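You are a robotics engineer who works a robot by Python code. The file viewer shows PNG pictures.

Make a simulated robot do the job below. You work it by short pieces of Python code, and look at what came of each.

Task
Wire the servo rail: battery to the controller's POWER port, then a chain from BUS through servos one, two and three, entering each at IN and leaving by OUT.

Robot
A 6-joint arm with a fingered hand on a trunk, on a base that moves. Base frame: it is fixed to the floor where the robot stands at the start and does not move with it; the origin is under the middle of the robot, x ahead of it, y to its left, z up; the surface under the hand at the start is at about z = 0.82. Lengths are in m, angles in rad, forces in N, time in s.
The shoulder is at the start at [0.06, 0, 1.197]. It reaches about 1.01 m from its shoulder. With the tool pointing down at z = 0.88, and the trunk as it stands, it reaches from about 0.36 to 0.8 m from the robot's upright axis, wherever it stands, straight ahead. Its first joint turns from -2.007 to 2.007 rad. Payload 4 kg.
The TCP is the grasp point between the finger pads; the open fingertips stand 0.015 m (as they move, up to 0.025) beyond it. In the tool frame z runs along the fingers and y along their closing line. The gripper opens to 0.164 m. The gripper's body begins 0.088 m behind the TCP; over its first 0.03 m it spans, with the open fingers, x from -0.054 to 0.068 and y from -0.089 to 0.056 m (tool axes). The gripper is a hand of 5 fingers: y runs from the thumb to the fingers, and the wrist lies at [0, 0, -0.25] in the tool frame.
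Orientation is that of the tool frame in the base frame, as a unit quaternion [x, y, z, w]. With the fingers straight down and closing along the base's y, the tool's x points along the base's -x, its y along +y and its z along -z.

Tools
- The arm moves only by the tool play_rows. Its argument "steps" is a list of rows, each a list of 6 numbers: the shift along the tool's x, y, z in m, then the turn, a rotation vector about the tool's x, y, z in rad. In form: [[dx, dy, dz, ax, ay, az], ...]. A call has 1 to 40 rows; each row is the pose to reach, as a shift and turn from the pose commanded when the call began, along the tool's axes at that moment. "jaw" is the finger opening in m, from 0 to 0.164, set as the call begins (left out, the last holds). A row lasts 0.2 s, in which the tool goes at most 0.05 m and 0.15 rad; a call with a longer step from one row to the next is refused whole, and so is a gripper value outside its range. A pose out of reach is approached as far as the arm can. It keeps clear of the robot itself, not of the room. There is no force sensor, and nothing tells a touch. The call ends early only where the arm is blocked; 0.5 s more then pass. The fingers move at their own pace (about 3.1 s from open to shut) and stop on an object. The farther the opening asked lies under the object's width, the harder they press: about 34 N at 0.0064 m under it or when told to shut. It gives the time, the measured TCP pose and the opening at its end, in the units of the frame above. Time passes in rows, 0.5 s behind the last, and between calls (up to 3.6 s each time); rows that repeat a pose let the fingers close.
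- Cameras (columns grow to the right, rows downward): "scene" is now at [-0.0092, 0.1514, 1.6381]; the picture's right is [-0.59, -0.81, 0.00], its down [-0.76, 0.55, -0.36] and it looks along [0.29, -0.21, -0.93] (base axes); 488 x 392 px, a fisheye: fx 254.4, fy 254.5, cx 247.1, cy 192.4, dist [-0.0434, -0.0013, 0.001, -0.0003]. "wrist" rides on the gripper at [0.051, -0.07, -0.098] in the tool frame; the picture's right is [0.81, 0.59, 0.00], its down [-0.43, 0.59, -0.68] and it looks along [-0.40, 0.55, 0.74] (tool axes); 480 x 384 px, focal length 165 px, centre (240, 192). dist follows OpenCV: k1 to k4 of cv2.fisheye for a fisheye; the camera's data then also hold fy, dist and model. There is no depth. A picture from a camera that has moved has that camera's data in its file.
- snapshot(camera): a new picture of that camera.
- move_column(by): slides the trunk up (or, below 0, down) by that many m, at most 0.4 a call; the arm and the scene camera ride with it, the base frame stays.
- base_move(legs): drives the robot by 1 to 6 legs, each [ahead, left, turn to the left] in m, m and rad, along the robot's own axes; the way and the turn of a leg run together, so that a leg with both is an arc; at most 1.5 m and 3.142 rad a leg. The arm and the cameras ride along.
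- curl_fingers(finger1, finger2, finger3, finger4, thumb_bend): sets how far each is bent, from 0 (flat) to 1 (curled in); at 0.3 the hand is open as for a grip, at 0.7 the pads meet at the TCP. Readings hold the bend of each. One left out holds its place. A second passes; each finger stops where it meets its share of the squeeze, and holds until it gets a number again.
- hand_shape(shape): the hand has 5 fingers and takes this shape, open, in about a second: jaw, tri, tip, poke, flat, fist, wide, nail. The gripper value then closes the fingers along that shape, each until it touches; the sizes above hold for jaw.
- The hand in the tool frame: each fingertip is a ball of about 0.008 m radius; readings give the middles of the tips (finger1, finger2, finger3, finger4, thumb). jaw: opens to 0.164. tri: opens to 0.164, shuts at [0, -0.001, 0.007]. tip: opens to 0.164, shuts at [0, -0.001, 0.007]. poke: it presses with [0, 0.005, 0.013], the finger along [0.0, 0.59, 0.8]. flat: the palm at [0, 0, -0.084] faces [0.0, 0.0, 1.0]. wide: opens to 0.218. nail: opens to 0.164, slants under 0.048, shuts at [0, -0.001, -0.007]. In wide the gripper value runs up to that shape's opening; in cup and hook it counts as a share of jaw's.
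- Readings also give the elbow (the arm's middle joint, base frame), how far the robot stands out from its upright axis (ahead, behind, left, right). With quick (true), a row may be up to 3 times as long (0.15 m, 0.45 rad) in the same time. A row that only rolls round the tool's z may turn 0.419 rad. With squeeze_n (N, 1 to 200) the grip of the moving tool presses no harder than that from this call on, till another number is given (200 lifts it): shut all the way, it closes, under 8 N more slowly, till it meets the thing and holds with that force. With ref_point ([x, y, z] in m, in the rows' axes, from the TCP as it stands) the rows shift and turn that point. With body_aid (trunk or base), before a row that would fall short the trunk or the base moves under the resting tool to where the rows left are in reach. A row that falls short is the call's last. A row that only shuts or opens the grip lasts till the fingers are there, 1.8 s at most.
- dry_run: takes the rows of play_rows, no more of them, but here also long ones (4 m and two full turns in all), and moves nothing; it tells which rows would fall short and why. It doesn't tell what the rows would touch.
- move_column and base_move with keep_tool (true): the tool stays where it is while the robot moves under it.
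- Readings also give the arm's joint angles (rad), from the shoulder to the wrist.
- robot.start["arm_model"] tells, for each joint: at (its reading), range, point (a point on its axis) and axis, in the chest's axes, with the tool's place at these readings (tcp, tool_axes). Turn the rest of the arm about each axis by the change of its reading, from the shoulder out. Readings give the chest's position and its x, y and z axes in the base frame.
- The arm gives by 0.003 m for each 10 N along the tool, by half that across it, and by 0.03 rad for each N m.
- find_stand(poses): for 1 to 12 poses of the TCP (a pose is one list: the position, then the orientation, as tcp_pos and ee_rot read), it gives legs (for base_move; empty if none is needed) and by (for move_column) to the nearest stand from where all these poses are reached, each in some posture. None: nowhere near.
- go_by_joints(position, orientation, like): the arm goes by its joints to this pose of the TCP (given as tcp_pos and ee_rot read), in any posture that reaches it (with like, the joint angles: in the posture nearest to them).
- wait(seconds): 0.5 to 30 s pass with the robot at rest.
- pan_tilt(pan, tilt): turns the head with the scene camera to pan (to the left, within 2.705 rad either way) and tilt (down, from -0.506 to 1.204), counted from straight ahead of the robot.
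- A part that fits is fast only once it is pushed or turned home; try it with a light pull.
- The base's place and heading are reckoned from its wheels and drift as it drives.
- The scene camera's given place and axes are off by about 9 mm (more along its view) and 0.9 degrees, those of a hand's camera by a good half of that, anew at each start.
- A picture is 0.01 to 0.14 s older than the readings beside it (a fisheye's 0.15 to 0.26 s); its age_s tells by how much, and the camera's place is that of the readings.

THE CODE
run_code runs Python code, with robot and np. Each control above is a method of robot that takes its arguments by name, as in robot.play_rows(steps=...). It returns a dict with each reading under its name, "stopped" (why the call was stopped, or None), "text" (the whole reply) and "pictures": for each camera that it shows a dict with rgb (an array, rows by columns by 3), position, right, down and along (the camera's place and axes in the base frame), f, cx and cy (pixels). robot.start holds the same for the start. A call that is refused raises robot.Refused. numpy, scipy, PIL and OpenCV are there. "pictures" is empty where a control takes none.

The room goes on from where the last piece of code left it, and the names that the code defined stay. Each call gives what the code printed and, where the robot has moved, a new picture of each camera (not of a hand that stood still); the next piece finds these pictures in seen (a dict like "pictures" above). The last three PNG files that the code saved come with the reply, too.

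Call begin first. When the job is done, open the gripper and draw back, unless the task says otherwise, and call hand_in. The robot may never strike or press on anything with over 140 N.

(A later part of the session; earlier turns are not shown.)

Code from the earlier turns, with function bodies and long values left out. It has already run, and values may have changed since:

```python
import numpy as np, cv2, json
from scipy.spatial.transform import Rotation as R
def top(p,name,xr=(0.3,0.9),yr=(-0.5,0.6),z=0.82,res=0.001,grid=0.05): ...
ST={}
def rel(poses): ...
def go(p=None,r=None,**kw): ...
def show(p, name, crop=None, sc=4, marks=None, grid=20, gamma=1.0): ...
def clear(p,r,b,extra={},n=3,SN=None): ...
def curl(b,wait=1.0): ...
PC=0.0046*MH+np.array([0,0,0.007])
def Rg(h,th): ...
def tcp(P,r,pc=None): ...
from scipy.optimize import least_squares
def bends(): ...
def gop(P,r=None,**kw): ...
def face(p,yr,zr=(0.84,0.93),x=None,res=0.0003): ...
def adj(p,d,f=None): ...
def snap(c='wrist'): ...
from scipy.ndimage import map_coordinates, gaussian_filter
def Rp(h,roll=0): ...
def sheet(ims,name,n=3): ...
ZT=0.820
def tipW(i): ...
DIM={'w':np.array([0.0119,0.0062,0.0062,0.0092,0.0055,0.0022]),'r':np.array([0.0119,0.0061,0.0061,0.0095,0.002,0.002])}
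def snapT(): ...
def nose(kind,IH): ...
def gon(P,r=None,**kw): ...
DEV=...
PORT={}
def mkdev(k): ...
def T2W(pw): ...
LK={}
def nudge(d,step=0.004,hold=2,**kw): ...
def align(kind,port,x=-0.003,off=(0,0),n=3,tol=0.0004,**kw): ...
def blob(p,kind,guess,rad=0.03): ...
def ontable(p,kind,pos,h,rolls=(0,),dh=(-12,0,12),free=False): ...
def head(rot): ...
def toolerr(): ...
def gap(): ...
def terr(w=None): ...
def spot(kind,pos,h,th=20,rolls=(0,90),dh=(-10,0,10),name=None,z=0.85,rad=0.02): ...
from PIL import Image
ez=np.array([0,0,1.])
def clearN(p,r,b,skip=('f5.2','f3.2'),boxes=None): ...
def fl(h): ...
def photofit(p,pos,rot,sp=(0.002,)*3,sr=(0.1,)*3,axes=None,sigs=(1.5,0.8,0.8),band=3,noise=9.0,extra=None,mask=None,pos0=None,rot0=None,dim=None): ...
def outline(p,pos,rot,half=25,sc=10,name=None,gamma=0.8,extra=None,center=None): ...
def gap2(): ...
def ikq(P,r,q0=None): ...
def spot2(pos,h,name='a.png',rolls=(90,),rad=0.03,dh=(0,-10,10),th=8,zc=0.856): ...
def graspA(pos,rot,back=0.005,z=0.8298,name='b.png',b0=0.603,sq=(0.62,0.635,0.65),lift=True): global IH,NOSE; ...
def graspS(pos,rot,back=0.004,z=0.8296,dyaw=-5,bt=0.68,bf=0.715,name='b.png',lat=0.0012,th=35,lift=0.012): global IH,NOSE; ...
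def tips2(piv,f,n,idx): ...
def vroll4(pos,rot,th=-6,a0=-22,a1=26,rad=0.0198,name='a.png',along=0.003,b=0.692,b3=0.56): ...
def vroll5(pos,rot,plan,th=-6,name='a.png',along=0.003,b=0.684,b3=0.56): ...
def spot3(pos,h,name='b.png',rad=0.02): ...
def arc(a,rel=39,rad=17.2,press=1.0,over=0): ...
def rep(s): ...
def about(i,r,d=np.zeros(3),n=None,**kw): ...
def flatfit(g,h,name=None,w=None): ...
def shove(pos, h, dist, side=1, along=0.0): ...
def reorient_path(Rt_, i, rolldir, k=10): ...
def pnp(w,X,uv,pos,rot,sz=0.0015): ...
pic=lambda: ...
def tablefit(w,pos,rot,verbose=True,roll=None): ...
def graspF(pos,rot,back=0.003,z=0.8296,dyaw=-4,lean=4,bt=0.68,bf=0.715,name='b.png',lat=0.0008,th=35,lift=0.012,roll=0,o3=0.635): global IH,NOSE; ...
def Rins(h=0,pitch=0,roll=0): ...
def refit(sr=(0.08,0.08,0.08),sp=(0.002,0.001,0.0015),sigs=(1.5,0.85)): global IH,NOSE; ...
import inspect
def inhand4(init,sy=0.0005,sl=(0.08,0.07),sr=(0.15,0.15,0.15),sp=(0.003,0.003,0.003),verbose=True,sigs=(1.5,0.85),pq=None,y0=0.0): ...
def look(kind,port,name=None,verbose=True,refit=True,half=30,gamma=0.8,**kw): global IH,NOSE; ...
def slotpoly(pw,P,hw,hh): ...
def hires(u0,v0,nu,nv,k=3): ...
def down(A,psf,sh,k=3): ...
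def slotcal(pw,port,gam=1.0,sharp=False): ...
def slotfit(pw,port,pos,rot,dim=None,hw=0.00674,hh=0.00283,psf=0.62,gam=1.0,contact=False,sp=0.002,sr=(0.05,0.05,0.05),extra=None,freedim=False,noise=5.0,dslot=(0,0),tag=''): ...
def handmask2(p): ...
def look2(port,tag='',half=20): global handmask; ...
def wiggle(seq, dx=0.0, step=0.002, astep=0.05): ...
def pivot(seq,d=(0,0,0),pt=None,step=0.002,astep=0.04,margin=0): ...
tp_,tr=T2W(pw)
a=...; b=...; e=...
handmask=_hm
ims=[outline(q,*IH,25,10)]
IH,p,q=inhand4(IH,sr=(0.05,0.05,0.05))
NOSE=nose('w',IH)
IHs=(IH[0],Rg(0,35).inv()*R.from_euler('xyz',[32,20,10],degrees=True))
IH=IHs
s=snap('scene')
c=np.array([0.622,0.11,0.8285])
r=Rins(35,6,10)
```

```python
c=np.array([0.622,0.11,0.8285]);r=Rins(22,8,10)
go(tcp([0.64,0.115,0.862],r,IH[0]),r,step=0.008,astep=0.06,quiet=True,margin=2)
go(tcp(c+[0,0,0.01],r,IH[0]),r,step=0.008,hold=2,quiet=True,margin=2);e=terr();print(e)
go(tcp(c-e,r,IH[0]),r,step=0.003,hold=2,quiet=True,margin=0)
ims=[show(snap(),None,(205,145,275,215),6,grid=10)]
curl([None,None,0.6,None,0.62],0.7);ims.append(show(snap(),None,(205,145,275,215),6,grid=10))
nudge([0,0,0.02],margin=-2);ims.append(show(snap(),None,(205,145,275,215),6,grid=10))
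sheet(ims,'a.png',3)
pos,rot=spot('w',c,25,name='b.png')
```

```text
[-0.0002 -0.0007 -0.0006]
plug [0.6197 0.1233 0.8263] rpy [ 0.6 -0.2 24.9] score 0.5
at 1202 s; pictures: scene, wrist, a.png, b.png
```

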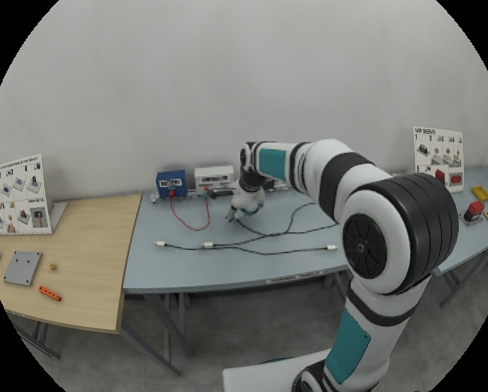

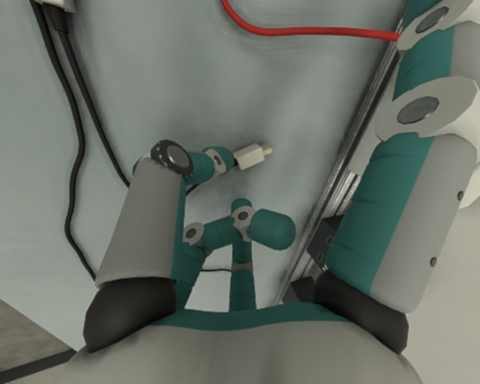

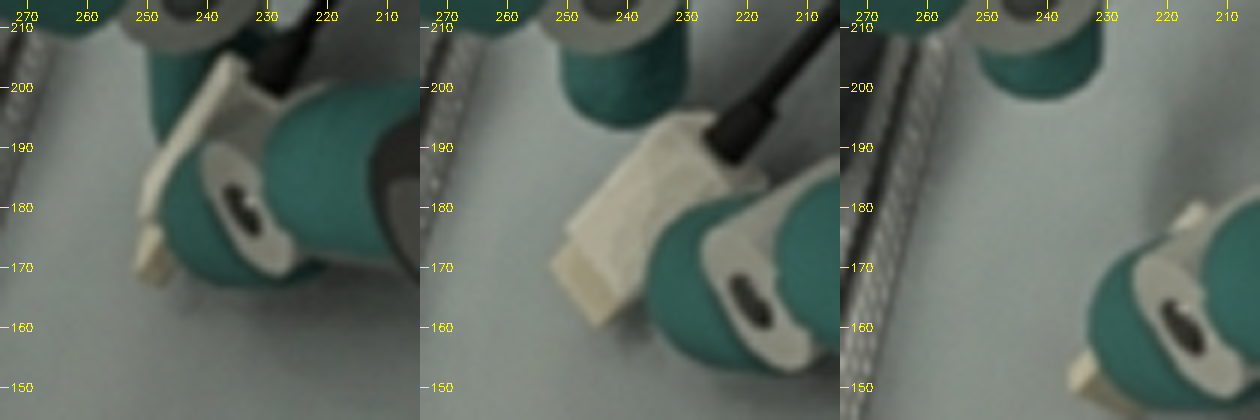

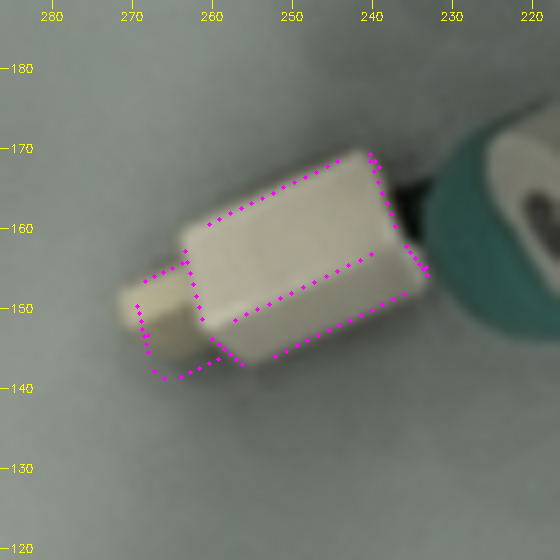

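```python
import types
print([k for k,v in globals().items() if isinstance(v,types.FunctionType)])
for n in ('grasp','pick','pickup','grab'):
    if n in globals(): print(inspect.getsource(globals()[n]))
w=snap();pos,rot=tablefit(w,np.array([0.6197,0.1233,0.826]),Rp(25,-90));outline(w,pos,rot,name='a.png')
```

```text
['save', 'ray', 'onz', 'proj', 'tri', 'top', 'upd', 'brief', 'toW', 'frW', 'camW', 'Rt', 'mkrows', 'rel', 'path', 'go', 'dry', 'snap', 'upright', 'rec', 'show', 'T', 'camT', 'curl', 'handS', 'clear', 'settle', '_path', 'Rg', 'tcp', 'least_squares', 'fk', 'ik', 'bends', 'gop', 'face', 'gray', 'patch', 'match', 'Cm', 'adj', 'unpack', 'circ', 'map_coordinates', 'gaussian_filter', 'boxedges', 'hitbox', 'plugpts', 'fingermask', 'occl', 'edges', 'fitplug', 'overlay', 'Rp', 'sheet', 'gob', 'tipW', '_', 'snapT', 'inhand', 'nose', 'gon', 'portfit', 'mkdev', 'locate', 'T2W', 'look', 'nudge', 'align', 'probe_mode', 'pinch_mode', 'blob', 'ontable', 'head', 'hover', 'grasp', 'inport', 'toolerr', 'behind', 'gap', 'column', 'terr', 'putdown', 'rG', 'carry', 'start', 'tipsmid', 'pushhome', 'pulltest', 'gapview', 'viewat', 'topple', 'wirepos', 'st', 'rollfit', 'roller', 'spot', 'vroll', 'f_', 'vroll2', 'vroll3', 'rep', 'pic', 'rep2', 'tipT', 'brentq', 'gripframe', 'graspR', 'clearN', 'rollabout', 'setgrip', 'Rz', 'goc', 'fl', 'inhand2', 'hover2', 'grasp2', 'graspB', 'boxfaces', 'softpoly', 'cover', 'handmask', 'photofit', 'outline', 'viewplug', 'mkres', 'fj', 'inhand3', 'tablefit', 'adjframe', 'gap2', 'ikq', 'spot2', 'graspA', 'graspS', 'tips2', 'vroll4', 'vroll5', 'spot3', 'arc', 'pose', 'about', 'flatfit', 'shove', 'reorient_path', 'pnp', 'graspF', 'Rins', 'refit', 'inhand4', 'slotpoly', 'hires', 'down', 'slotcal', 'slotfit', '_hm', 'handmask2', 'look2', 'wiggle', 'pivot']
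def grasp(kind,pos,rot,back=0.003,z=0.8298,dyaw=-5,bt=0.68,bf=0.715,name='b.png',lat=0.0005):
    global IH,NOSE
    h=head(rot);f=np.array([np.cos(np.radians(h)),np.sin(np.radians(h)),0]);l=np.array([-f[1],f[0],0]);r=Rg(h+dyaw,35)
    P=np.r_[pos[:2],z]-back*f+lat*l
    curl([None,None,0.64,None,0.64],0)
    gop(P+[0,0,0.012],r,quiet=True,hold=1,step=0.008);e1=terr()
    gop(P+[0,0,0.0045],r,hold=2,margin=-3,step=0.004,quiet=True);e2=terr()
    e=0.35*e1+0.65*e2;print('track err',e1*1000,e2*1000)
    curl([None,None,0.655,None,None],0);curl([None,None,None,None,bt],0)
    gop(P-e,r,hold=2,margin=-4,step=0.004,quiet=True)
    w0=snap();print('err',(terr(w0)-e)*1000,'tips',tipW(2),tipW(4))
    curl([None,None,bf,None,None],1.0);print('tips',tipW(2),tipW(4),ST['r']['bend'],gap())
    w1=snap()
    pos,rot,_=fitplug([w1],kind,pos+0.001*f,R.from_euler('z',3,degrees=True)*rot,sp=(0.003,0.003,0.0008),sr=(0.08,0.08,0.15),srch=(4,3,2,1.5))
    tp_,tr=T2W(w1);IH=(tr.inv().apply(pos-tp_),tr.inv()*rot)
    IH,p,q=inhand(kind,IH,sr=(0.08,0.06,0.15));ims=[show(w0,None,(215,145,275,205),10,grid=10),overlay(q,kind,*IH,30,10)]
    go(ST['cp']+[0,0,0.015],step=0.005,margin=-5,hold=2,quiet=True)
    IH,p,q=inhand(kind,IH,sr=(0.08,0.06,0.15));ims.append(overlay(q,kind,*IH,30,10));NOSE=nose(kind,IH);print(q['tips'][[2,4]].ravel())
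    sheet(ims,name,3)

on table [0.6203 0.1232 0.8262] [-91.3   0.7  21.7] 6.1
at 1202 s; pictures: a.png
```

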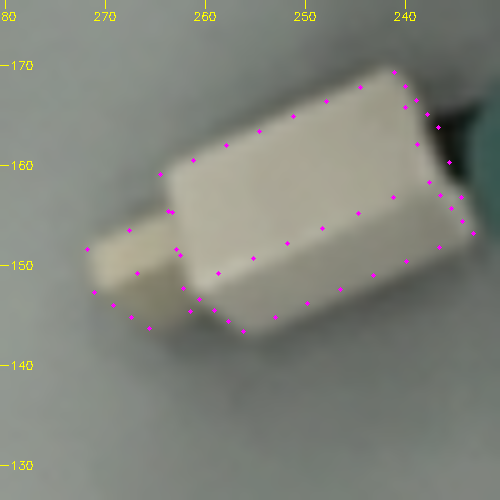

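```python
DV=np.array([0.012,0.0062,0.006,0.0088,0.0023,0.0054]);DIM['w']=DV
graspF(pos,Rp(head(rot),0),back=0.004,z=0.8292,dyaw=-4,lean=0,lat=0.0015,o3=0.64)
IH,p,q=inhand4(IH);NOSE=nose('w',IH)
```

```text
track err [-0.8233 -1.5264  0.2288] [-2.196  -1.0601 -0.3182]
err [-0.1893 -0.0306  0.1259] tips [-1.4 13.1 11.2] [ -6.9 -21.5   8.6] [0.01, 0.02, 0.62, 1.0, 0.69] 35.1
tips [-3.5  9.7 15.3] [ -0.2 -12.2   9.5] [0.01, 0.02, 0.64, 1.0, 0.67] 22.9
closed [0.6198 0.1273 0.8243] [1.2 0.4 8.8]
in hand: rel tips [ 7.  -9.3 -6.3] rpy [  4.   12.1 -13.9] nose [ 26.   -5.8 -12.3] n 498 rms 6.7 line [ 2.5 15.8  0.7] sd [1.3 0.9 0.8]
[0.01, 0.02, 0.71, 1.0, 0.68] 16.0
in hand: tips in plug [-11.4   0.3   5.7] line [-20.    4.6] rpy [-25.7  48.6 -37.8] nose [ 11.4  -4.5 -29.1] rms 4.8 cost 74.4 sd [2.1 1.4 1.5] gap 16.0
at 1213 s; pictures: scene, wrist, b.png
```

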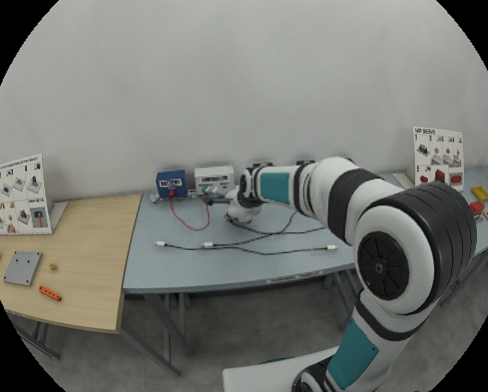

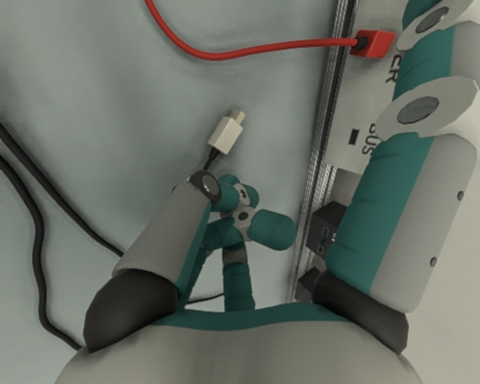

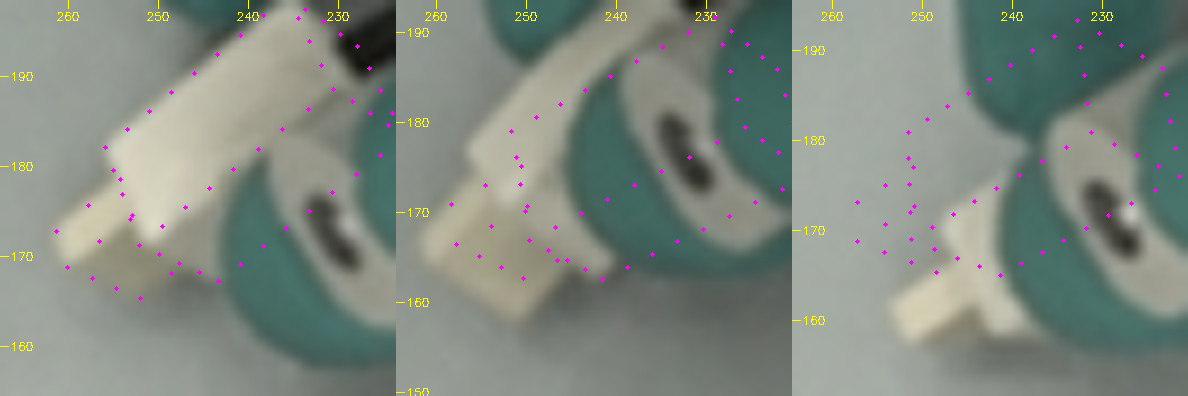

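```python
curl([None,None,0.62,None,0.62],0.5)
w=snap();g=blob(w,'w',np.array([0.61,0.155,0.826]),0.035);print(g)
pos,rot=ontable(w,'w',g,45,rolls=(0,),dh=(-15,0,15))
pos,rot=spot('w',pos,head(rot),rolls=(0,),name='a.png')
w=snap();pos,rot=tablefit(w,pos,Rp(head(rot),-90))
G=Rg(0,35)
for b in (0.66,0.68):
    curl([None,None,None,None,b],0.5);print(b,G.apply(np.array(ST['r']['fingertips'][4])-PC)*1000,ST['r']['bend'])
for b in (0.64,0.66):
    curl([None,None,b,None,None],0.5);print(b,G.apply(np.array(ST['r']['fingertips'][2])-PC)*1000,ST['r']['bend'])
```

```text
[0.6226 0.1673 0.826 ]
plug [0.619  0.1649 0.8268] rpy [ 1.1 -1.3 44.2] score 0.52
plug [0.6186 0.1649 0.8266] rpy [ 0.6 -1.5 44.1] score 0.56
on table [0.6186 0.165  0.827 ] [-91.7   0.5  42.7] 5.8
0.66 [-0.5846 15.06   -0.0431] [0.01, 0.02, 0.62, 1.0, 0.66]
0.68 [ 1.0627 11.5672  0.8662] [0.01, 0.02, 0.62, 1.0, 0.68]
0.64 [ -2.4162 -18.83     0.1393] [0.01, 0.02, 0.64, 1.0, 0.68]
0.66 [ -1.78   -15.6108   0.7069] [0.01, 0.02, 0.66, 1.0, 0.68]
at 1223 s; pictures: scene, wrist, a.png
```

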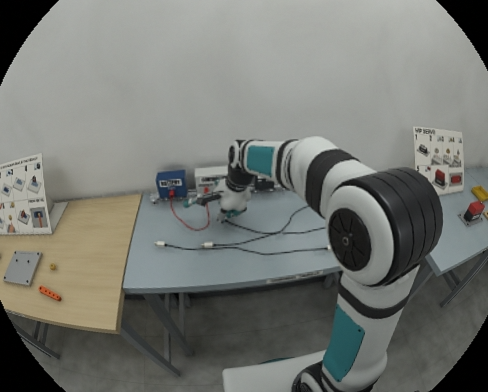

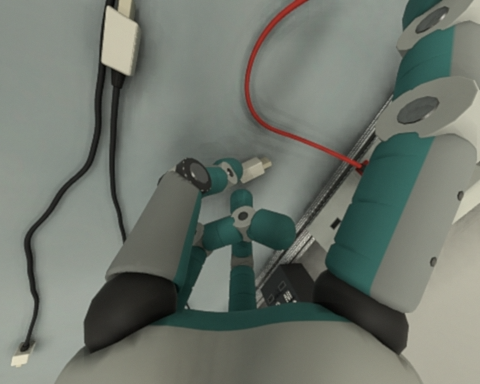

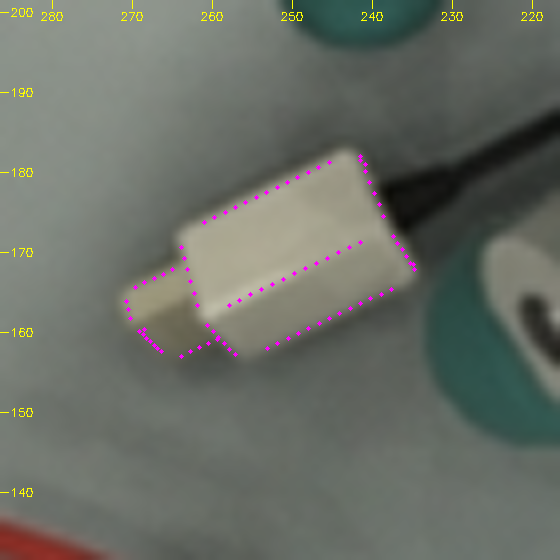

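```python
def graspG(pos,rot,back=0.004,z=0.829,dyaw=-5,lean=0,bt=0.68,bf=0.715,name='b.png',lat=0.0042,th=35,lift=0.012,o3=0.62):
    global IH,NOSE
    h=head(rot);f,l=fl(h);r=R.from_rotvec(-f*np.radians(lean))*Rg(h+dyaw,th);P=np.r_[pos[:2],z]-back*f+lat*l
    tt=lambda:[(np.array([f,l,ez])@(tipW(i)-np.r_[pos[:2],ZT])*1000).round(1) for i in (4,2)]+[ST['r']['bend'],gap()]
    gop(P+[0,0,0.018]+0.001*l,r,quiet=True,hold=1,step=0.008);e1=terr()
    curl([None,None,o3,None,None],0);curl([None,None,None,None,bt],0.5)
    gop(P+[0,0,0.0045]+0.001*l-e1,r,hold=2,margin=-3,step=0.004,quiet=True);e2=terr()
    e=0.4*e1+0.6*e2;print('track err',e1*1000,e2*1000)
    gop(P-e+0.0005*l,r,hold=2,margin=-5,step=0.004,quiet=True)
    w0=snap();e3=terr(w0)-e+0.0005*l;print('err',e3*1000,'tips',*tt())
    c=np.array([f,l,ez])@e3;c=np.array([0,c[1] if abs(c[1])>0.0007 else 0,c[2] if abs(c[2])>0.0005 else 0])
    if abs(c).max()>0: nudge(-0.8*(c[1]*l+c[2]*ez),margin=-5);w0=snap();print('corr tips',*tt())
    p0,r0,_=photofit(w0,pos,Rp(h,0),sp=(0.003,0.003,0.0005),sr=(0.02,0.02,0.06),sigs=(2,1.2,0.85));ims=[outline(w0,p0,r0,22,9)];print('plug moved',np.array([f,l,ez])@(p0-pos)*1000)
    curl([None,None,bf,None,None],1.0);print('tips',*tt())
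    w1=snap();p1,r1,inf=photofit(w1,p0+0.002*l,r0,sp=(0.002,0.002,0.0008),sr=(0.06,0.04,0.1),sigs=(2,1.2,0.85));ims.append(outline(w1,p1,r1,22,9));print('closed',p1,r1.as_euler('xyz',degrees=True).round(1))
    tp_,tr=T2W(w1);IH=(tr.inv().apply(p1-tp_),tr.inv()*r1)
    if lift:
        go(ST['cp']+[0,0,lift],step=0.004,margin=-5,hold=2,quiet=True)
        IH,p,q=inhand4(IH,sr=(0.06,0.06,0.1));ims.append(outline(q,*IH,22,9));NOSE=nose('w',IH);print(ST['r']['bend'],gap())
    sheet(ims,name,3)
graspG(pos,Rp(head(rot),0),lift=0)
```

```text
track err [-1.7534 -1.2112 -1.4442] [-1.6076 -1.8133 -0.4333]
err [0.1471 0.0588 2.1202] tips [-1.1 15.5 12. ] [ -6.7 -17.6   9.9] [0.01, 0.02, 0.62, 1.0, 0.68] 33.7
corr tips [-2.8 14.7 11.7] [ -8.1 -17.5  10.1] [0.01, 0.02, 0.63, 1.0, 0.68] 32.7
plug moved [ 0.0155  0.9232 -1.0365]
tips [-3.4 16.5 10.8] [-2.7 -7.2  8.9] [0.01, 0.02, 0.67, 1.0, 0.68] 23.8
closed [0.6096 0.1735 0.8244] [ 0.5  5.  12.9]
at 1232 s; pictures: scene, wrist, b.png
```

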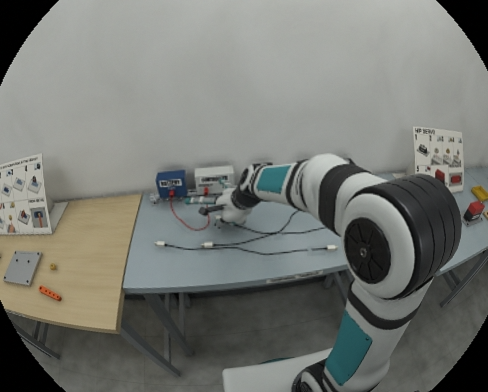

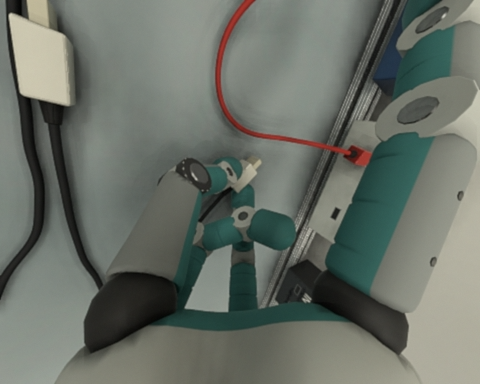

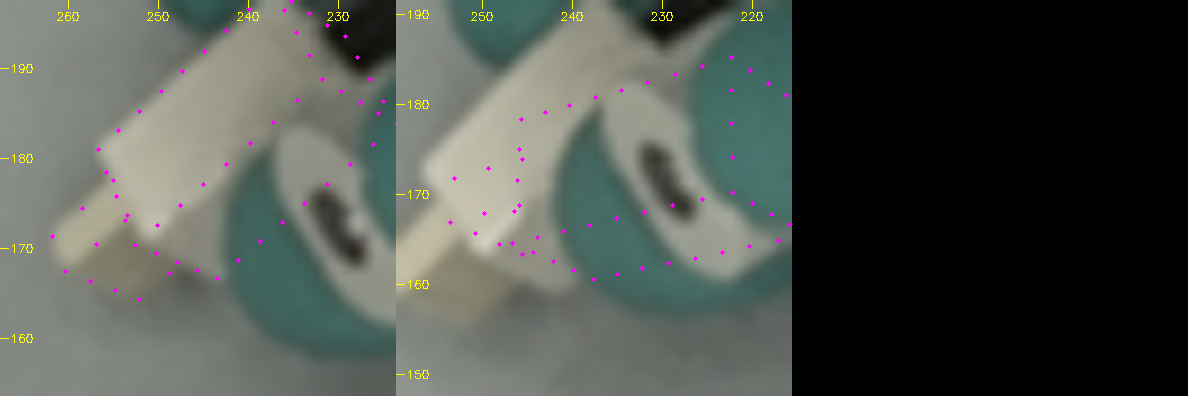

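```python
h=head(rot);f,l=fl(h)
w1=snap();m_=(tipW(2)+tipW(4))/2;p0=pos+l*((m_-pos)@l)
p1,r1,inf=photofit(w1,p0,Rp(h,0),sp=(0.002,0.002,0.0008),sr=(0.06,0.04,0.1),sigs=(2,1.2,0.85));ims=[outline(w1,p1,r1,22,9)];print('closed',p1,r1.as_euler('xyz',degrees=True).round(1))
tp_,tr=T2W(w1);IH=(tr.inv().apply(p1-tp_),tr.inv()*r1)
IH,p,q=inhand4(IH,sr=(0.06,0.06,0.1))
go(ST['cp']+[0,0,0.012],step=0.004,margin=-5,hold=2,quiet=True)
IH,p,q=inhand4(IH,sr=(0.06,0.06,0.1));ims.append(outline(q,*IH,22,9));NOSE=nose('w',IH);print(ST['r']['bend'],gap())
sheet(ims,'a.png',2)
```

```text
closed [0.6085 0.1739 0.8256] [-0.  -0.4 14.4]
in hand: tips in plug [ 0.6 -0.5 16.7] line [-23.9   3.3] rpy [  9.2 -14.7 -20.5] nose [ 25.3  -4.7 -11.4] rms 8.5 cost 145.7 sd [1.6 1.7 1.3] gap 23.8
in hand: tips in plug [-2.3  0.  19.9] line [-21.4   1.4] rpy [ 11.5  -8.6 -24.7] nose [ 24.9  -5.  -17.5] rms 9.9 cost 164.6 sd [1.6 1.9 1.5] gap 24.3
[0.01, 0.02, 0.66, 1.0, 0.67] 24.3
at 1233 s; pictures: scene, wrist, a.png
```

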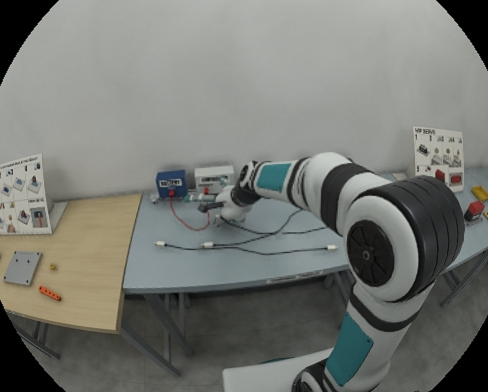

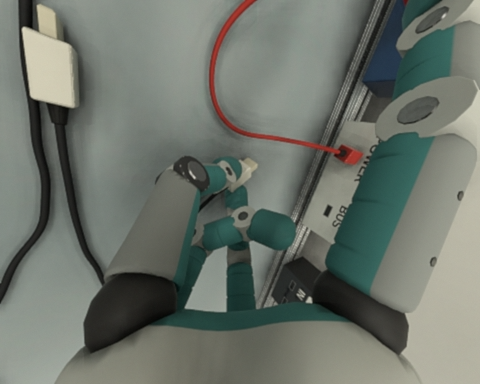

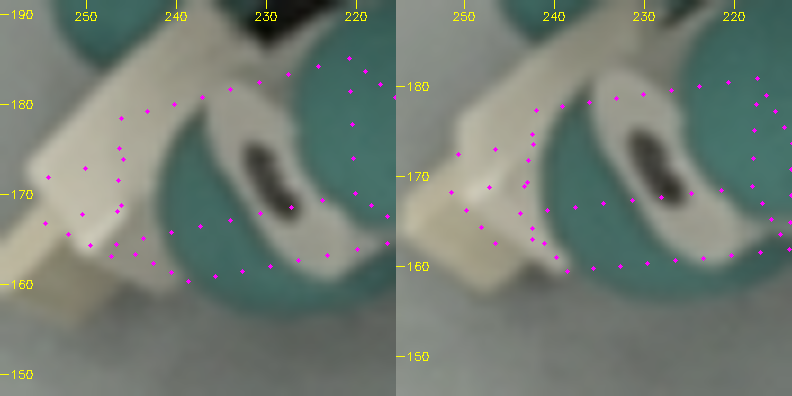

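```python
pq=snapT();q=pq[1];t=q['tips'];mid=(t[2]+t[4])/2;G=Rg(0,35);ims=[];sols=[]
print(G.apply(t[4]-t[2])*1000,G.apply(mid-PC)*1000)
for ro in (10,25,40):
    r_=G.inv()*R.from_euler('xyz',[ro,0,5],degrees=True);ini=(mid+r_.apply([0.003,0,-0.003]),r_)
    ims.append(outline(q,*ini,22,8))
    ih,_,_=inhand4(ini,pq=pq,sp=(0.0015,)*3,sr=(0.1,)*3,sl=(0.15,0.3),sy=0.001);ims.append(outline(q,*ih,22,8));sols.append(ih)
sheet(ims,'a.png',2)
Image.fromarray(cv2.resize((handmask(q)[140:220,200:280][::-1,::-1]*255).astype(np.uint8),None,fx=4,fy=4)).save('b.png')
```

```text
[ 0.3567 24.0158  3.6679] [-0.1613  2.1937 -1.7   ]
in hand: tips in plug [-3.7 -3.5 10.4] line [-5.4  6.1] rpy [ 3.6 -8.9 -7.8] nose [25.9  2.8 -8. ] rms 10.3 cost 247.1 sd [1.4 1.2 1. ] gap 24.3
in hand: tips in plug [-9.  -1.3  3.7] line [-14.7 -26.8] rpy [ 33.9  15.6 -13.9] nose [ 27.8  -1.5 -12. ] rms 10.0 cost 314.1 sd [0.9 0.4 0.8] gap 24.3
in hand: tips in plug [-8.3 -0.5  3.9] line [-12.2 -25.9] rpy [ 33.8  12.6 -11.6] nose [ 27.5  -0.8 -11. ] rms 10.5 cost 316.9 sd [0.9 0.3 0.8] gap 24.3
at 1233 s; pictures: a.png, b.png
```

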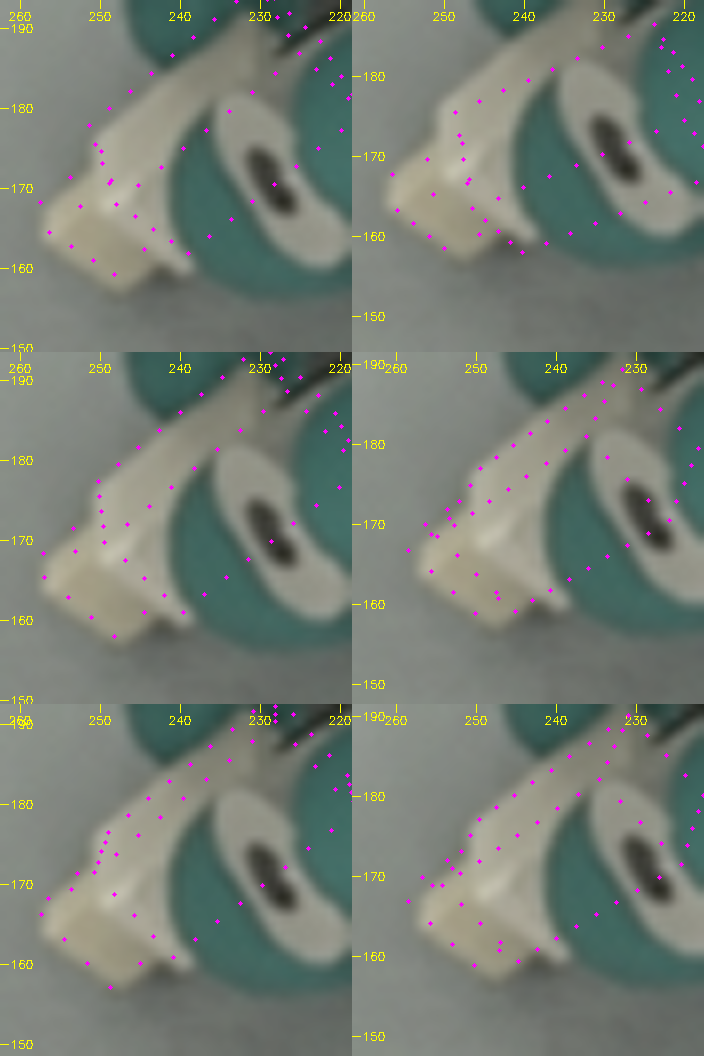

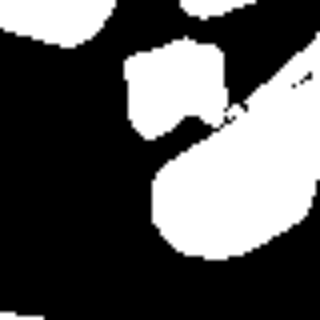

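```python
src=inspect.getsource(photofit)
src=src.replace("q=(px-px.mean(0))/15","q=(px-px.mean(0))/15;a_=proj(p,pos+rot.apply([0.02,0,0]))-proj(p,pos);qa=(q@(a_/np.linalg.norm(a_)))[:,None]")
src=src.replace("bg*q[:,:1]*q[:,1:]]);","bg*q[:,:1]*q[:,1:],0.3*C[:,:6]*(qa-(C[:,:6]*qa).sum(0)/(C[:,:6].sum(0)+1e-6))]);")
src=src.replace("2.0*(Y[:,0]-Y[:,2])","2.5*(Y[:,0]-Y[:,2])")
PHOTOFIT_SRC=src;photofit_old=photofit;exec(src)
ims=[];sols=[]
for ro in (15,25,35):
    r_=G.inv()*R.from_euler('xyz',[ro,0,5],degrees=True);ini=(mid+r_.apply([0.003,0,-0.003]),r_)
    ih,_,_=inhand4(ini,pq=pq,sp=(0.0015,)*3,sr=(0.1,)*3,sl=(0.1,0.3),sy=0.001,sigs=(1.0,0.75));ims.append(outline(q,*ih,22,8));sols.append(ih)
sheet(ims,'a.png',3)
```

```text
in hand: tips in plug [-4.6 -1.1  3.7] line [ 2.1 -8.2] rpy [17.1  3.8  1.9] nose [24.9  5.2 -6.6] rms 5.4 cost 142.6 sd [0.8 0.6 0.8] gap 24.3
in hand: tips in plug [-4.5 -1.2  3.6] line [ 2.1 -8.4] rpy [17.3  3.9  1.8] nose [24.8  5.2 -6.5] rms 5.5 cost 146.6 sd [0.8 0.5 0.8] gap 24.3
in hand: tips in plug [-4.4 -1.3  3.5] line [ 2.  -8.7] rpy [17.5  4.   1.8] nose [24.7  5.3 -6.4] rms 5.5 cost 150.4 sd [0.8 0.5 0.8] gap 24.3
at 1233 s; pictures: a.png
```

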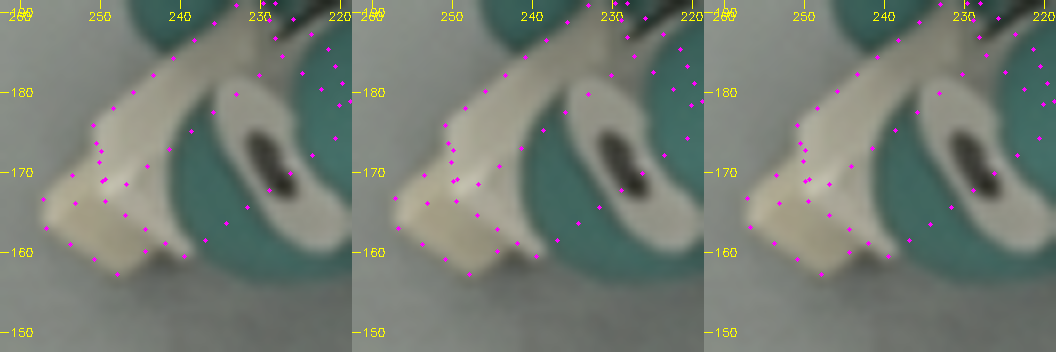

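```python
IH=sols[0];NOSE=nose('w',IH)
def inhand4(init,sy=0.0006,sl=(0.1,0.2),sr=(0.1,0.1,0.1),sp=(0.002,0.002,0.002),verbose=True,sigs=(1.0,0.75),pq=None,y0=-0.0007):
    p,q=pq or snapT();t=q['tips'];mid=(t[2]+t[4])/2;ln=(t[4]-t[2])/np.linalg.norm(t[4]-t[2]);G=Rg(0,35)
    def ex(pos,rot):
        m=rot.inv().apply(mid-pos);l=rot.inv().apply(ln);return np.array([(m[1]-y0)/sy,l[0]/sl[0],l[2]/sl[1]])
    pos,rot,inf=photofit(q,*init,sp=sp,sr=sr,sigs=sigs,extra=ex)
    if verbose: print('in hand: tips in plug',(rot.inv().apply(mid-pos)*1000).round(1),'line',np.degrees(rot.inv().apply(ln)[[0,2]]).round(1),'rpy',(G*rot).as_euler('xyz',degrees=True).round(1),'nose',(G.apply(nose('w',(pos,rot))-PC)*1000).round(1),'rms',round(inf['rms'],1),'gap',gap())
    return (pos,rot),p,q
r=Rins(0,0,0);print([clearN(tcp(PORT['2OUT']+[d,0,0],r,NOSE),r,bends())[:3] for d in (-0.03,0.004)])
gon([0.665,0.13,0.872],Rins(25,0,6),step=0.008,astep=0.06,quiet=True)
gon([0.665,0.03,0.872],Rins(5,0,3),step=0.008,astep=0.06,quiet=True)
gon(PORT['2OUT']+[-0.03,0,0],r,step=0.008,astep=0.06,quiet=True,hold=3)
IH,p,q=inhand4(IH);NOSE=nose('w',IH);ims=[outline(q,*IH,22,8)];sheet(ims,'a.png',1)
Image.fromarray(face(p,(-0.04,0.06),res=0.00015)).save('b.png');print(DEV['s2']['ports'])
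```

```text
[[(np.float64(20.1), 's2', 'f1.2'), (np.float64(30.7), 'ctl', 'f1.2'), (np.float64(45.3), 'table', 'f5.1')], [(np.float64(18.0), 'wall', 'f1.2'), (np.float64(18.4), 's2', 'f1.1'), (np.float64(30.7), 'ctl', 'f1.2')]]
Traceback (most recent call last):
  File "code184", line 10, in <module>
    gon([0.665,0.13,0.872],Rins(25,0,6),step=0.008,astep=0.06,quiet=True)
    ~~~^^^^^^^^^^^^^^^^^^^^^^^^^^^^^^^^^^^^^^^^^^^^^^^^^^^^^^^^^^^^^^^^^^
  File "code33", line 5, in gon
    return go(tcp(P,r,NOSE),r,**kw)
  File "code4", line 48, in go
    return path([(ST['cp'] if p is None else p,ST['cR'] if r is None else r)],**kw)
  File "code23", line 5, in path
    if c[0]<margin: raise RuntimeError('clearance %s'%(c,))
                    ^^^^^^^^^^^^^^^^^^^^^^^^^^^^^^^^^^^^^^^
RuntimeError: clearance (np.float64(3.4), 'ctl', 'f2.2')
at 1233 s; pictures: none, as the robot has not moved
```

```python
gon([0.635,0.15,0.872],Rins(30,0,6),step=0.008,astep=0.06,quiet=True)
gon([0.645,0.02,0.875],Rins(5,0,3),step=0.008,astep=0.06,quiet=True)
gon(PORT['2OUT']+[-0.03,0,0],r,step=0.008,astep=0.06,quiet=True,hold=3)
IH,p,q=inhand4(IH);NOSE=nose('w',IH);ims=[outline(q,*IH,22,8)];sheet(ims,'a.png',1)
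Image.fromarray(face(p,(-0.04,0.06),res=0.00015)).save('b.png');print(DEV['s2']['ports'])
```

```text
in hand: tips in plug [-5.4 -0.9  4.1] line [ 4.6 -3.5] rpy [24.6  4.4  0.8] nose [25.3  2.7 -8.2] rms 7.8 gap 25.1
{'2IN': (0.025, 0.869, 'slot', 1), '2OUT': (-0.009, 0.869, 'slot', 1)}
at 1241 s; pictures: scene, wrist, a.png, b.png
```

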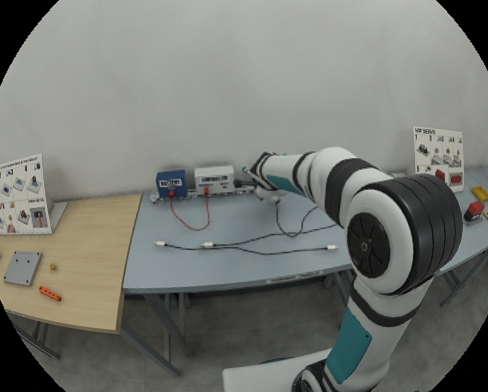

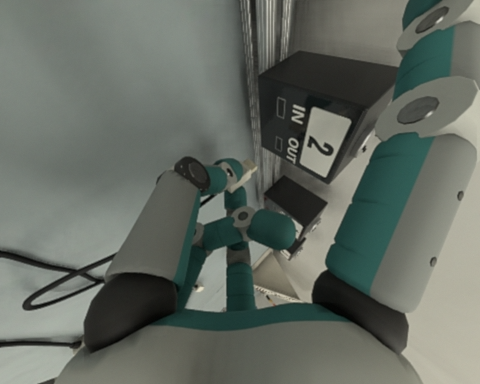

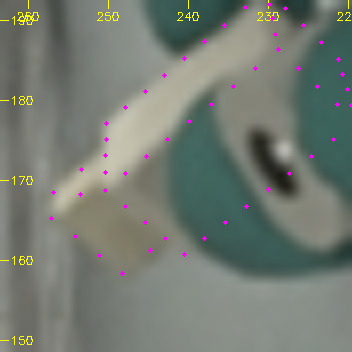

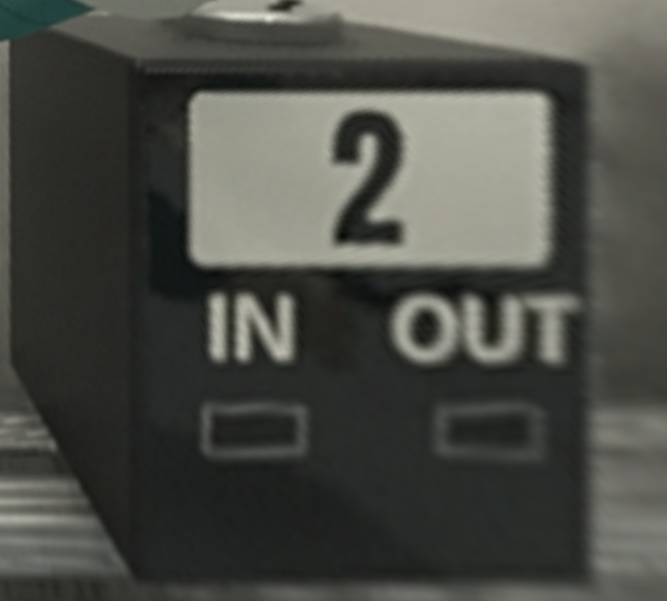

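```python
V2=[p]
c0=ST['cp'].copy()
for d in ([-0.03,-0.05,0.0],[-0.03,-0.09,-0.005],[0.012,0,0]):
    go(c0+d,step=0.01,hold=3,quiet=True);V2.append(snap())
def facescan(views,yr,zr=(0.856,0.92),xs=np.arange(0.720,0.734,0.0005)):
    out=[]
    for x in xs:
        F=[gaussian_filter(face(v,yr,zr,x=x,res=0.0003).astype(float).mean(2),1.0) for v in views];F=[(f_-f_.mean())/f_.std() for f_ in F]
        out.append([np.mean(F[0]*f_) for f_ in F[1:]])
    out=np.array(out);print([(xs[i].round(4),out[i,k].round(2)) for k,i in enumerate(out.argmax(0))])
facescan(V2+[DEV['s2']['ref']],(-0.02,0.035))
Image.fromarray(np.hstack([face(v,(-0.04,0.06),res=0.0003) for v in V2])).save('a.png');print([v['position'] for v in V2],DEV['s2']['ref']['position'])
```

```text
Traceback (most recent call last):
  File "code186", line 4, in <module>
    go(c0+d,step=0.01,hold=3,quiet=True);V2.append(snap())
    ~~^^^^^^^^^^^^^^^^^^^^^^^^^^^^^^^^^^
  File "code4", line 48, in go
    return path([(ST['cp'] if p is None else p,ST['cR'] if r is None else r)],**kw)
  File "code23", line 5, in path
    if c[0]<margin: raise RuntimeError('clearance %s'%(c,))
                    ^^^^^^^^^^^^^^^^^^^^^^^^^^^^^^^^^^^^^^^
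RuntimeError: clearance (np.float64(-4.3), 's2', 'f1.2')
at 1241 s; pictures: none, as the robot has not moved
```

```python
V2=[p]
c0=ST['cp'].copy()
for d in ([-0.045,0,0.0],[-0.045,-0.07,0.0],[-0.045,0,0],[0.012,0,0]):
    go(c0+d,step=0.01,hold=3,quiet=True);V2.append(snap())
def facescan(views,yr,zr=(0.856,0.92),xs=np.arange(0.720,0.734,0.0005)):
    out=[]
    for x in xs:
        F=[gaussian_filter(face(v,yr,zr,x=x,res=0.0003).astype(float).mean(2),1.0) for v in views];F=[(f_-f_.mean())/f_.std() for f_ in F]
        out.append([np.mean(F[0]*f_) for f_ in F[1:]])
    out=np.array(out);print([(xs[i].round(4),out[i,k].round(2)) for k,i in enumerate(out.argmax(0))])
facescan(V2+[DEV['s2']['ref']],(-0.02,0.035))
Image.fromarray(np.hstack([face(v,(-0.04,0.06),res=0.0003) for v in V2])).save('a.png');print([v['position'] for v in V2],DEV['s2']['ref']['position'])
```

```text
[(np.float64(0.724), np.float64(0.99)), (np.float64(0.731), np.float64(0.38)), (np.float64(0.7215), np.float64(0.99)), (np.float64(0.734), np.float64(0.81)), (np.float64(0.725), np.float64(0.96))]
[array([0.6295, 0.0967, 0.9418]), array([0.5831, 0.0968, 0.9426]), array([0.5847, 0.0261, 0.9427]), array([0.585 , 0.0963, 0.9425]), array([0.6424, 0.0957, 0.9442])] [ 0.4832 -0.0016  0.9929]
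at 1250 s; pictures: scene, wrist, a.png
```

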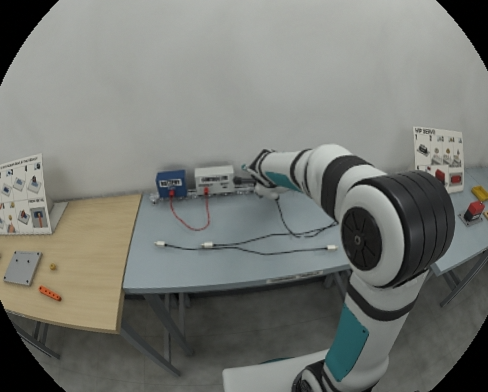

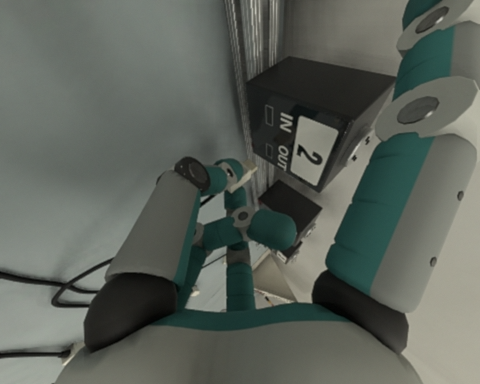

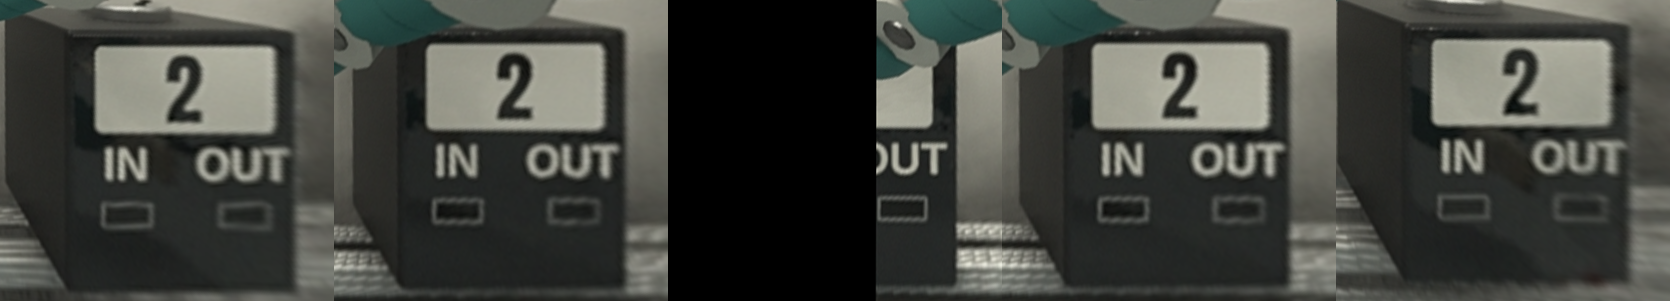

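```python
def register(v,ref,yr,zr=(0.858,0.918)):
    g=lambda w_,s:gaussian_filter(face(w_,yr,zr,res=0.0004).astype(float).mean(2),s)
    for s in (4,2):
        A=g(ref,np.sqrt(max(s*s-2,1)));A=(A-A.mean())/A.std()
        def f_(x):
            B=g(adj(v,x),s);B=(B-B.mean())/B.std();return np.r_[np.tanh((A-B).ravel()[::3])*0.25,x/[.004,.004,.004,.003,.003,.003]]
        def J(x):
            h_=np.r_[[0.0002]*3,[0.002]*3];return np.stack([(f_(x+np.eye(6)[i]*h_[i])-f_(x-np.eye(6)[i]*h_[i]))/(2*h_[i]) for i in range(6)],1)
        so=least_squares(f_,np.zeros(6) if s==4 else so.x,jac=J,x_scale=0.001,max_nfev=15)
    q_=adj(v,so.x);print('register shift',((q_['position']-v['position'])*1000).round(1),so.x[3:].round(4),round(so.cost,1));return q_
FARREF={k:DEV[k]['ref'] for k in DEV}
rs=[register(v,FARREF['s2'],(-0.021,0.037)) for v in (V2[0],V2[1],V2[4])]
DEV['s2']['ref']=rs[2];im=mkdev('s2');Image.fromarray(np.hstack([im,face(FARREF['s2'],(-0.052,0.068))[:300,:400]])).save('a.png')
```

```text
register shift [ 1.2  1.6 -0.3] [ 0.0006  0.0003 -0.0003] 8.4
register shift [ 0.1  1.7 -0.6] [ 0.0005  0.0002 -0.0003] 8.6
register shift [ 0.4  2.4 -2.1] [ 0.0007  0.0001 -0.0005] 7.8
2IN [0.728  0.0246 0.8662] 0.82
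2OUT [ 0.728  -0.0102  0.866 ] 0.92
at 1250 s; pictures: a.png
```

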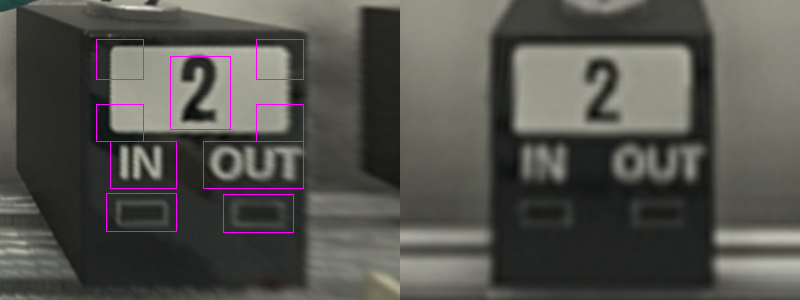

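```python
look('w','2OUT');r=Rins(0,0,1);print([clearN(tcp(PORT['2OUT']+[d,0,0],r,NOSE),r,bends())[:3] for d in (-0.01,0.005)])
off=LK['tp']-ST['cp']
gon(PORT['2OUT']+[-0.008,0,0]-off,r,step=0.004,astep=0.05,quiet=True,hold=3);look('w','2OUT',half=22);ims=[LK['im']]
align('w','2OUT',x=-0.003,half=22);ims.append(LK['im'])
sheet(ims,'a.png',2)
```

```text
in hand: tips in plug [-5.6 -0.4  4.4] line [ 3.4 -3.8] rpy [24.8  4.8 -0.3] nose [25.5  1.8 -8.7] rms 6.4 gap 25.1
loc [1.0, 1.0, 1.0, 1.0, 1.0, 1.0, 1.0, 0.99, 0.99] shift [ 0.4228  2.3851 -2.15  ] res 0.3
  nose-port mm [-19.1   -2.71  -2.19] ray@face [-34.8 -24.8] rpy [ 7.7 -0.  -2.5] | tool vs cmd [-1.8  0.5 -1.3] tips [-13.3   8.2  11.9   0.6 -11.9   6. ]
[[(np.float64(19.3), 'ctl', 'f1.2'), (np.float64(27.1), 's2', 'f1.1'), (np.float64(36.0), 'wall', 'f2.2')], [(np.float64(19.3), 'ctl', 'f1.2'), (np.float64(21.0), 'wall', 'f2.2'), (np.float64(24.6), 's2', 'f1.0')]]
in hand: tips in plug [-5.9 -0.3  4.2] line [ 2.3 -3.8] rpy [24.8  5.7 -1.1] nose [25.7  1.4 -9.1] rms 7.0 gap 25.1
loc [0.98, 0.99, 0.99, 1.0, 0.99, 1.0, 1.0, 0.94, 0.72] shift [ 0.4534  1.5889 -1.7163] res 0.7
  nose-port mm [-7.9  -0.95 -0.46] ray@face [-14.1  -7.8] rpy [ 1.3  0.4 -1.4] | tool vs cmd [-2.   0.2 -1.7] tips [-13.3   8.2  11.9   0.6 -11.9   6. ]
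in hand: tips in plug [-5.8 -0.3  4.3] line [ 2.8 -4.5] rpy [25.5  5.2 -0.8] nose [25.7  1.6 -8.9] rms 8.3 gap 25.1
  nose-port mm [-2.84 -0.26  0.42] ray@face [-5.  -2.2] rpy [ 1.9 -0.  -0.9] | tool vs cmd [-1.8 -0.4 -1.4] tips [-13.3   8.2  11.9   0.6 -11.9   6. ]
in hand: tips in plug [-5.8 -0.3  4.3] line [ 3.  -4.3] rpy [25.3  5.1 -0.6] nose [25.6  1.6 -8.9] rms 7.4 gap 25.1
  nose-port mm [-2.83 -0.09  0.25] ray@face [-4.8 -2.4] rpy [ 1.7 -0.1 -0.7] | tool vs cmd [-1.6 -0.5 -1.2] tips [-13.3   8.2  11.9   0.6 -11.9   6. ]
at 1252 s; pictures: scene, wrist, a.png
```

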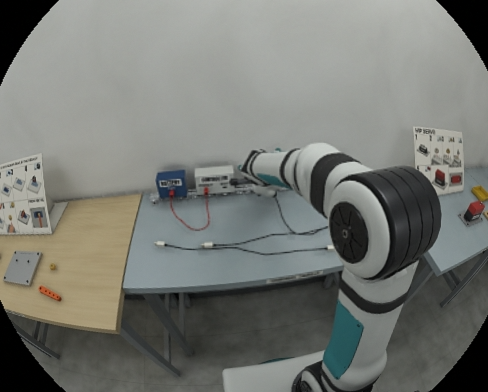

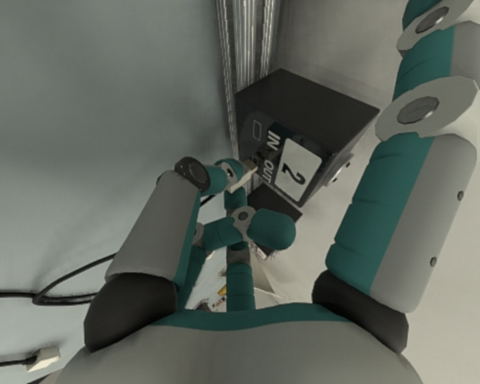

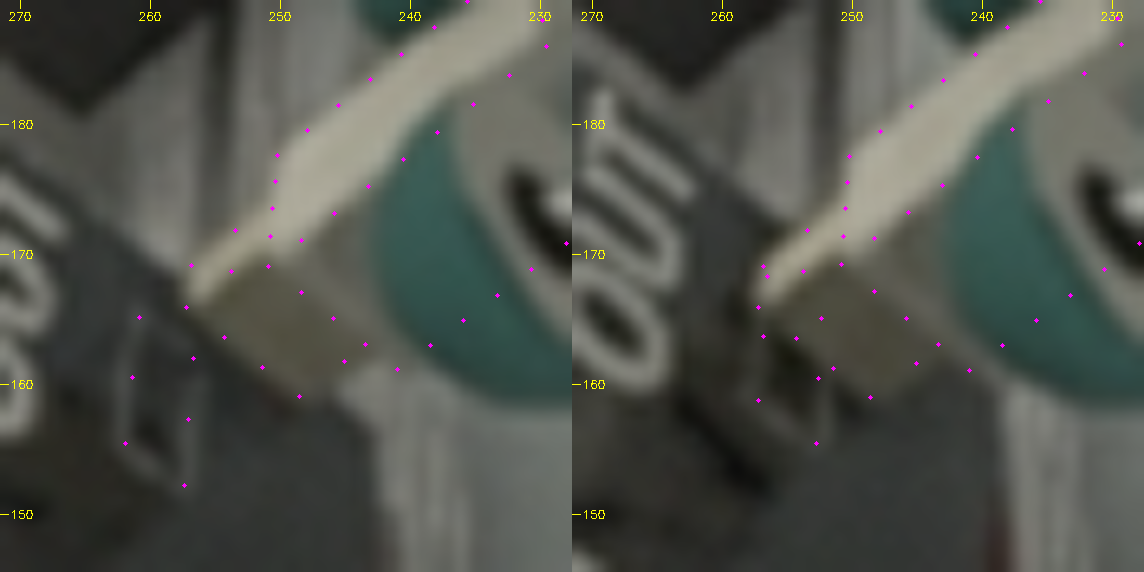

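```python
ims=[]
for i in range(5):
    nudge([0.0014,0,-0.0001 if i<2 else 0]);e=look('w','2OUT',verbose=False,half=22);ims.append(LK['im'])
    if toolerr()[0]<-0.0034: break
sheet(ims,'a.png',3)
```

```text
in hand: tips in plug [-6.6 -0.9  5.7] line [0.9 2.1] rpy [13.2  5.7 -5.4] nose [ 25.8   1.3 -12.2] rms 9.5 gap 25.3
  nose-port mm [-1.23 -0.58 -2.76] ray@face [-2.6 -3.9] rpy [-10.   -1.4  -5.2] | tool vs cmd [-1.8  0.6 -1.2] tips [-13.8   6.5  11.6  -0.1 -14.5   8.1]
in hand: tips in plug [-17.   -1.6   5.9] line [13.2 16. ] rpy [13.2  7.6  4.3] nose [ 34.2   5.8 -14.8] rms 12.6 gap 24.5
  nose-port mm [ 8.83  3.17 -7.68] ray@face [16.   0.3] rpy [-10.9   4.3   2.8] | tool vs cmd [-1.8  1.1 -2.4] tips [-16.9   5.4  12.3   0.  -11.3   6.5]
in hand: tips in plug [-21.9  -0.9   4.5] line [20.9 14.7] rpy [16.7  9.5 11.5] nose [ 37.4  10.6 -15.4] rms 16.1 gap 24.8
  nose-port mm [13.54  7.28 -9.9 ] ray@face [25.4  2.2] rpy [-7.8  9.   8.5] | tool vs cmd [-1.7  0.9 -2.4] tips [-17.8   5.2  11.4   0.  -11.3   6.5]
in hand: tips in plug [-27.1  -0.5   1.8] line [18.  18.5] rpy [18.4 15.7 13.6] nose [ 41.5  12.5 -19.1] rms 12.5 gap 24.0
  nose-port mm [ 18.3    7.03 -13.53] ray@face [30.2  2.8] rpy [-6.7 15.5  7.8] | tool vs cmd [-2.7  0.3 -2.2] tips [-17.6   4.   12.2   0.  -11.3   6.5]
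in hand: tips in plug [-27.4  -0.7  -1.4] line [19.5 25.1] rpy [18.3 18.8 16.2] nose [ 40.6  13.1 -18.2] rms 9.7 gap 24.8
  nose-port mm [ 18.5    7.94 -12.79] ray@face [31.5  3.8] rpy [-7.3 19.3  8.7] | tool vs cmd [-2.9  0.2 -1.9] tips [-19.4   3.8  11.3   0.3 -10.1   5.3]
at 1257 s; pictures: scene, wrist, a.png
```

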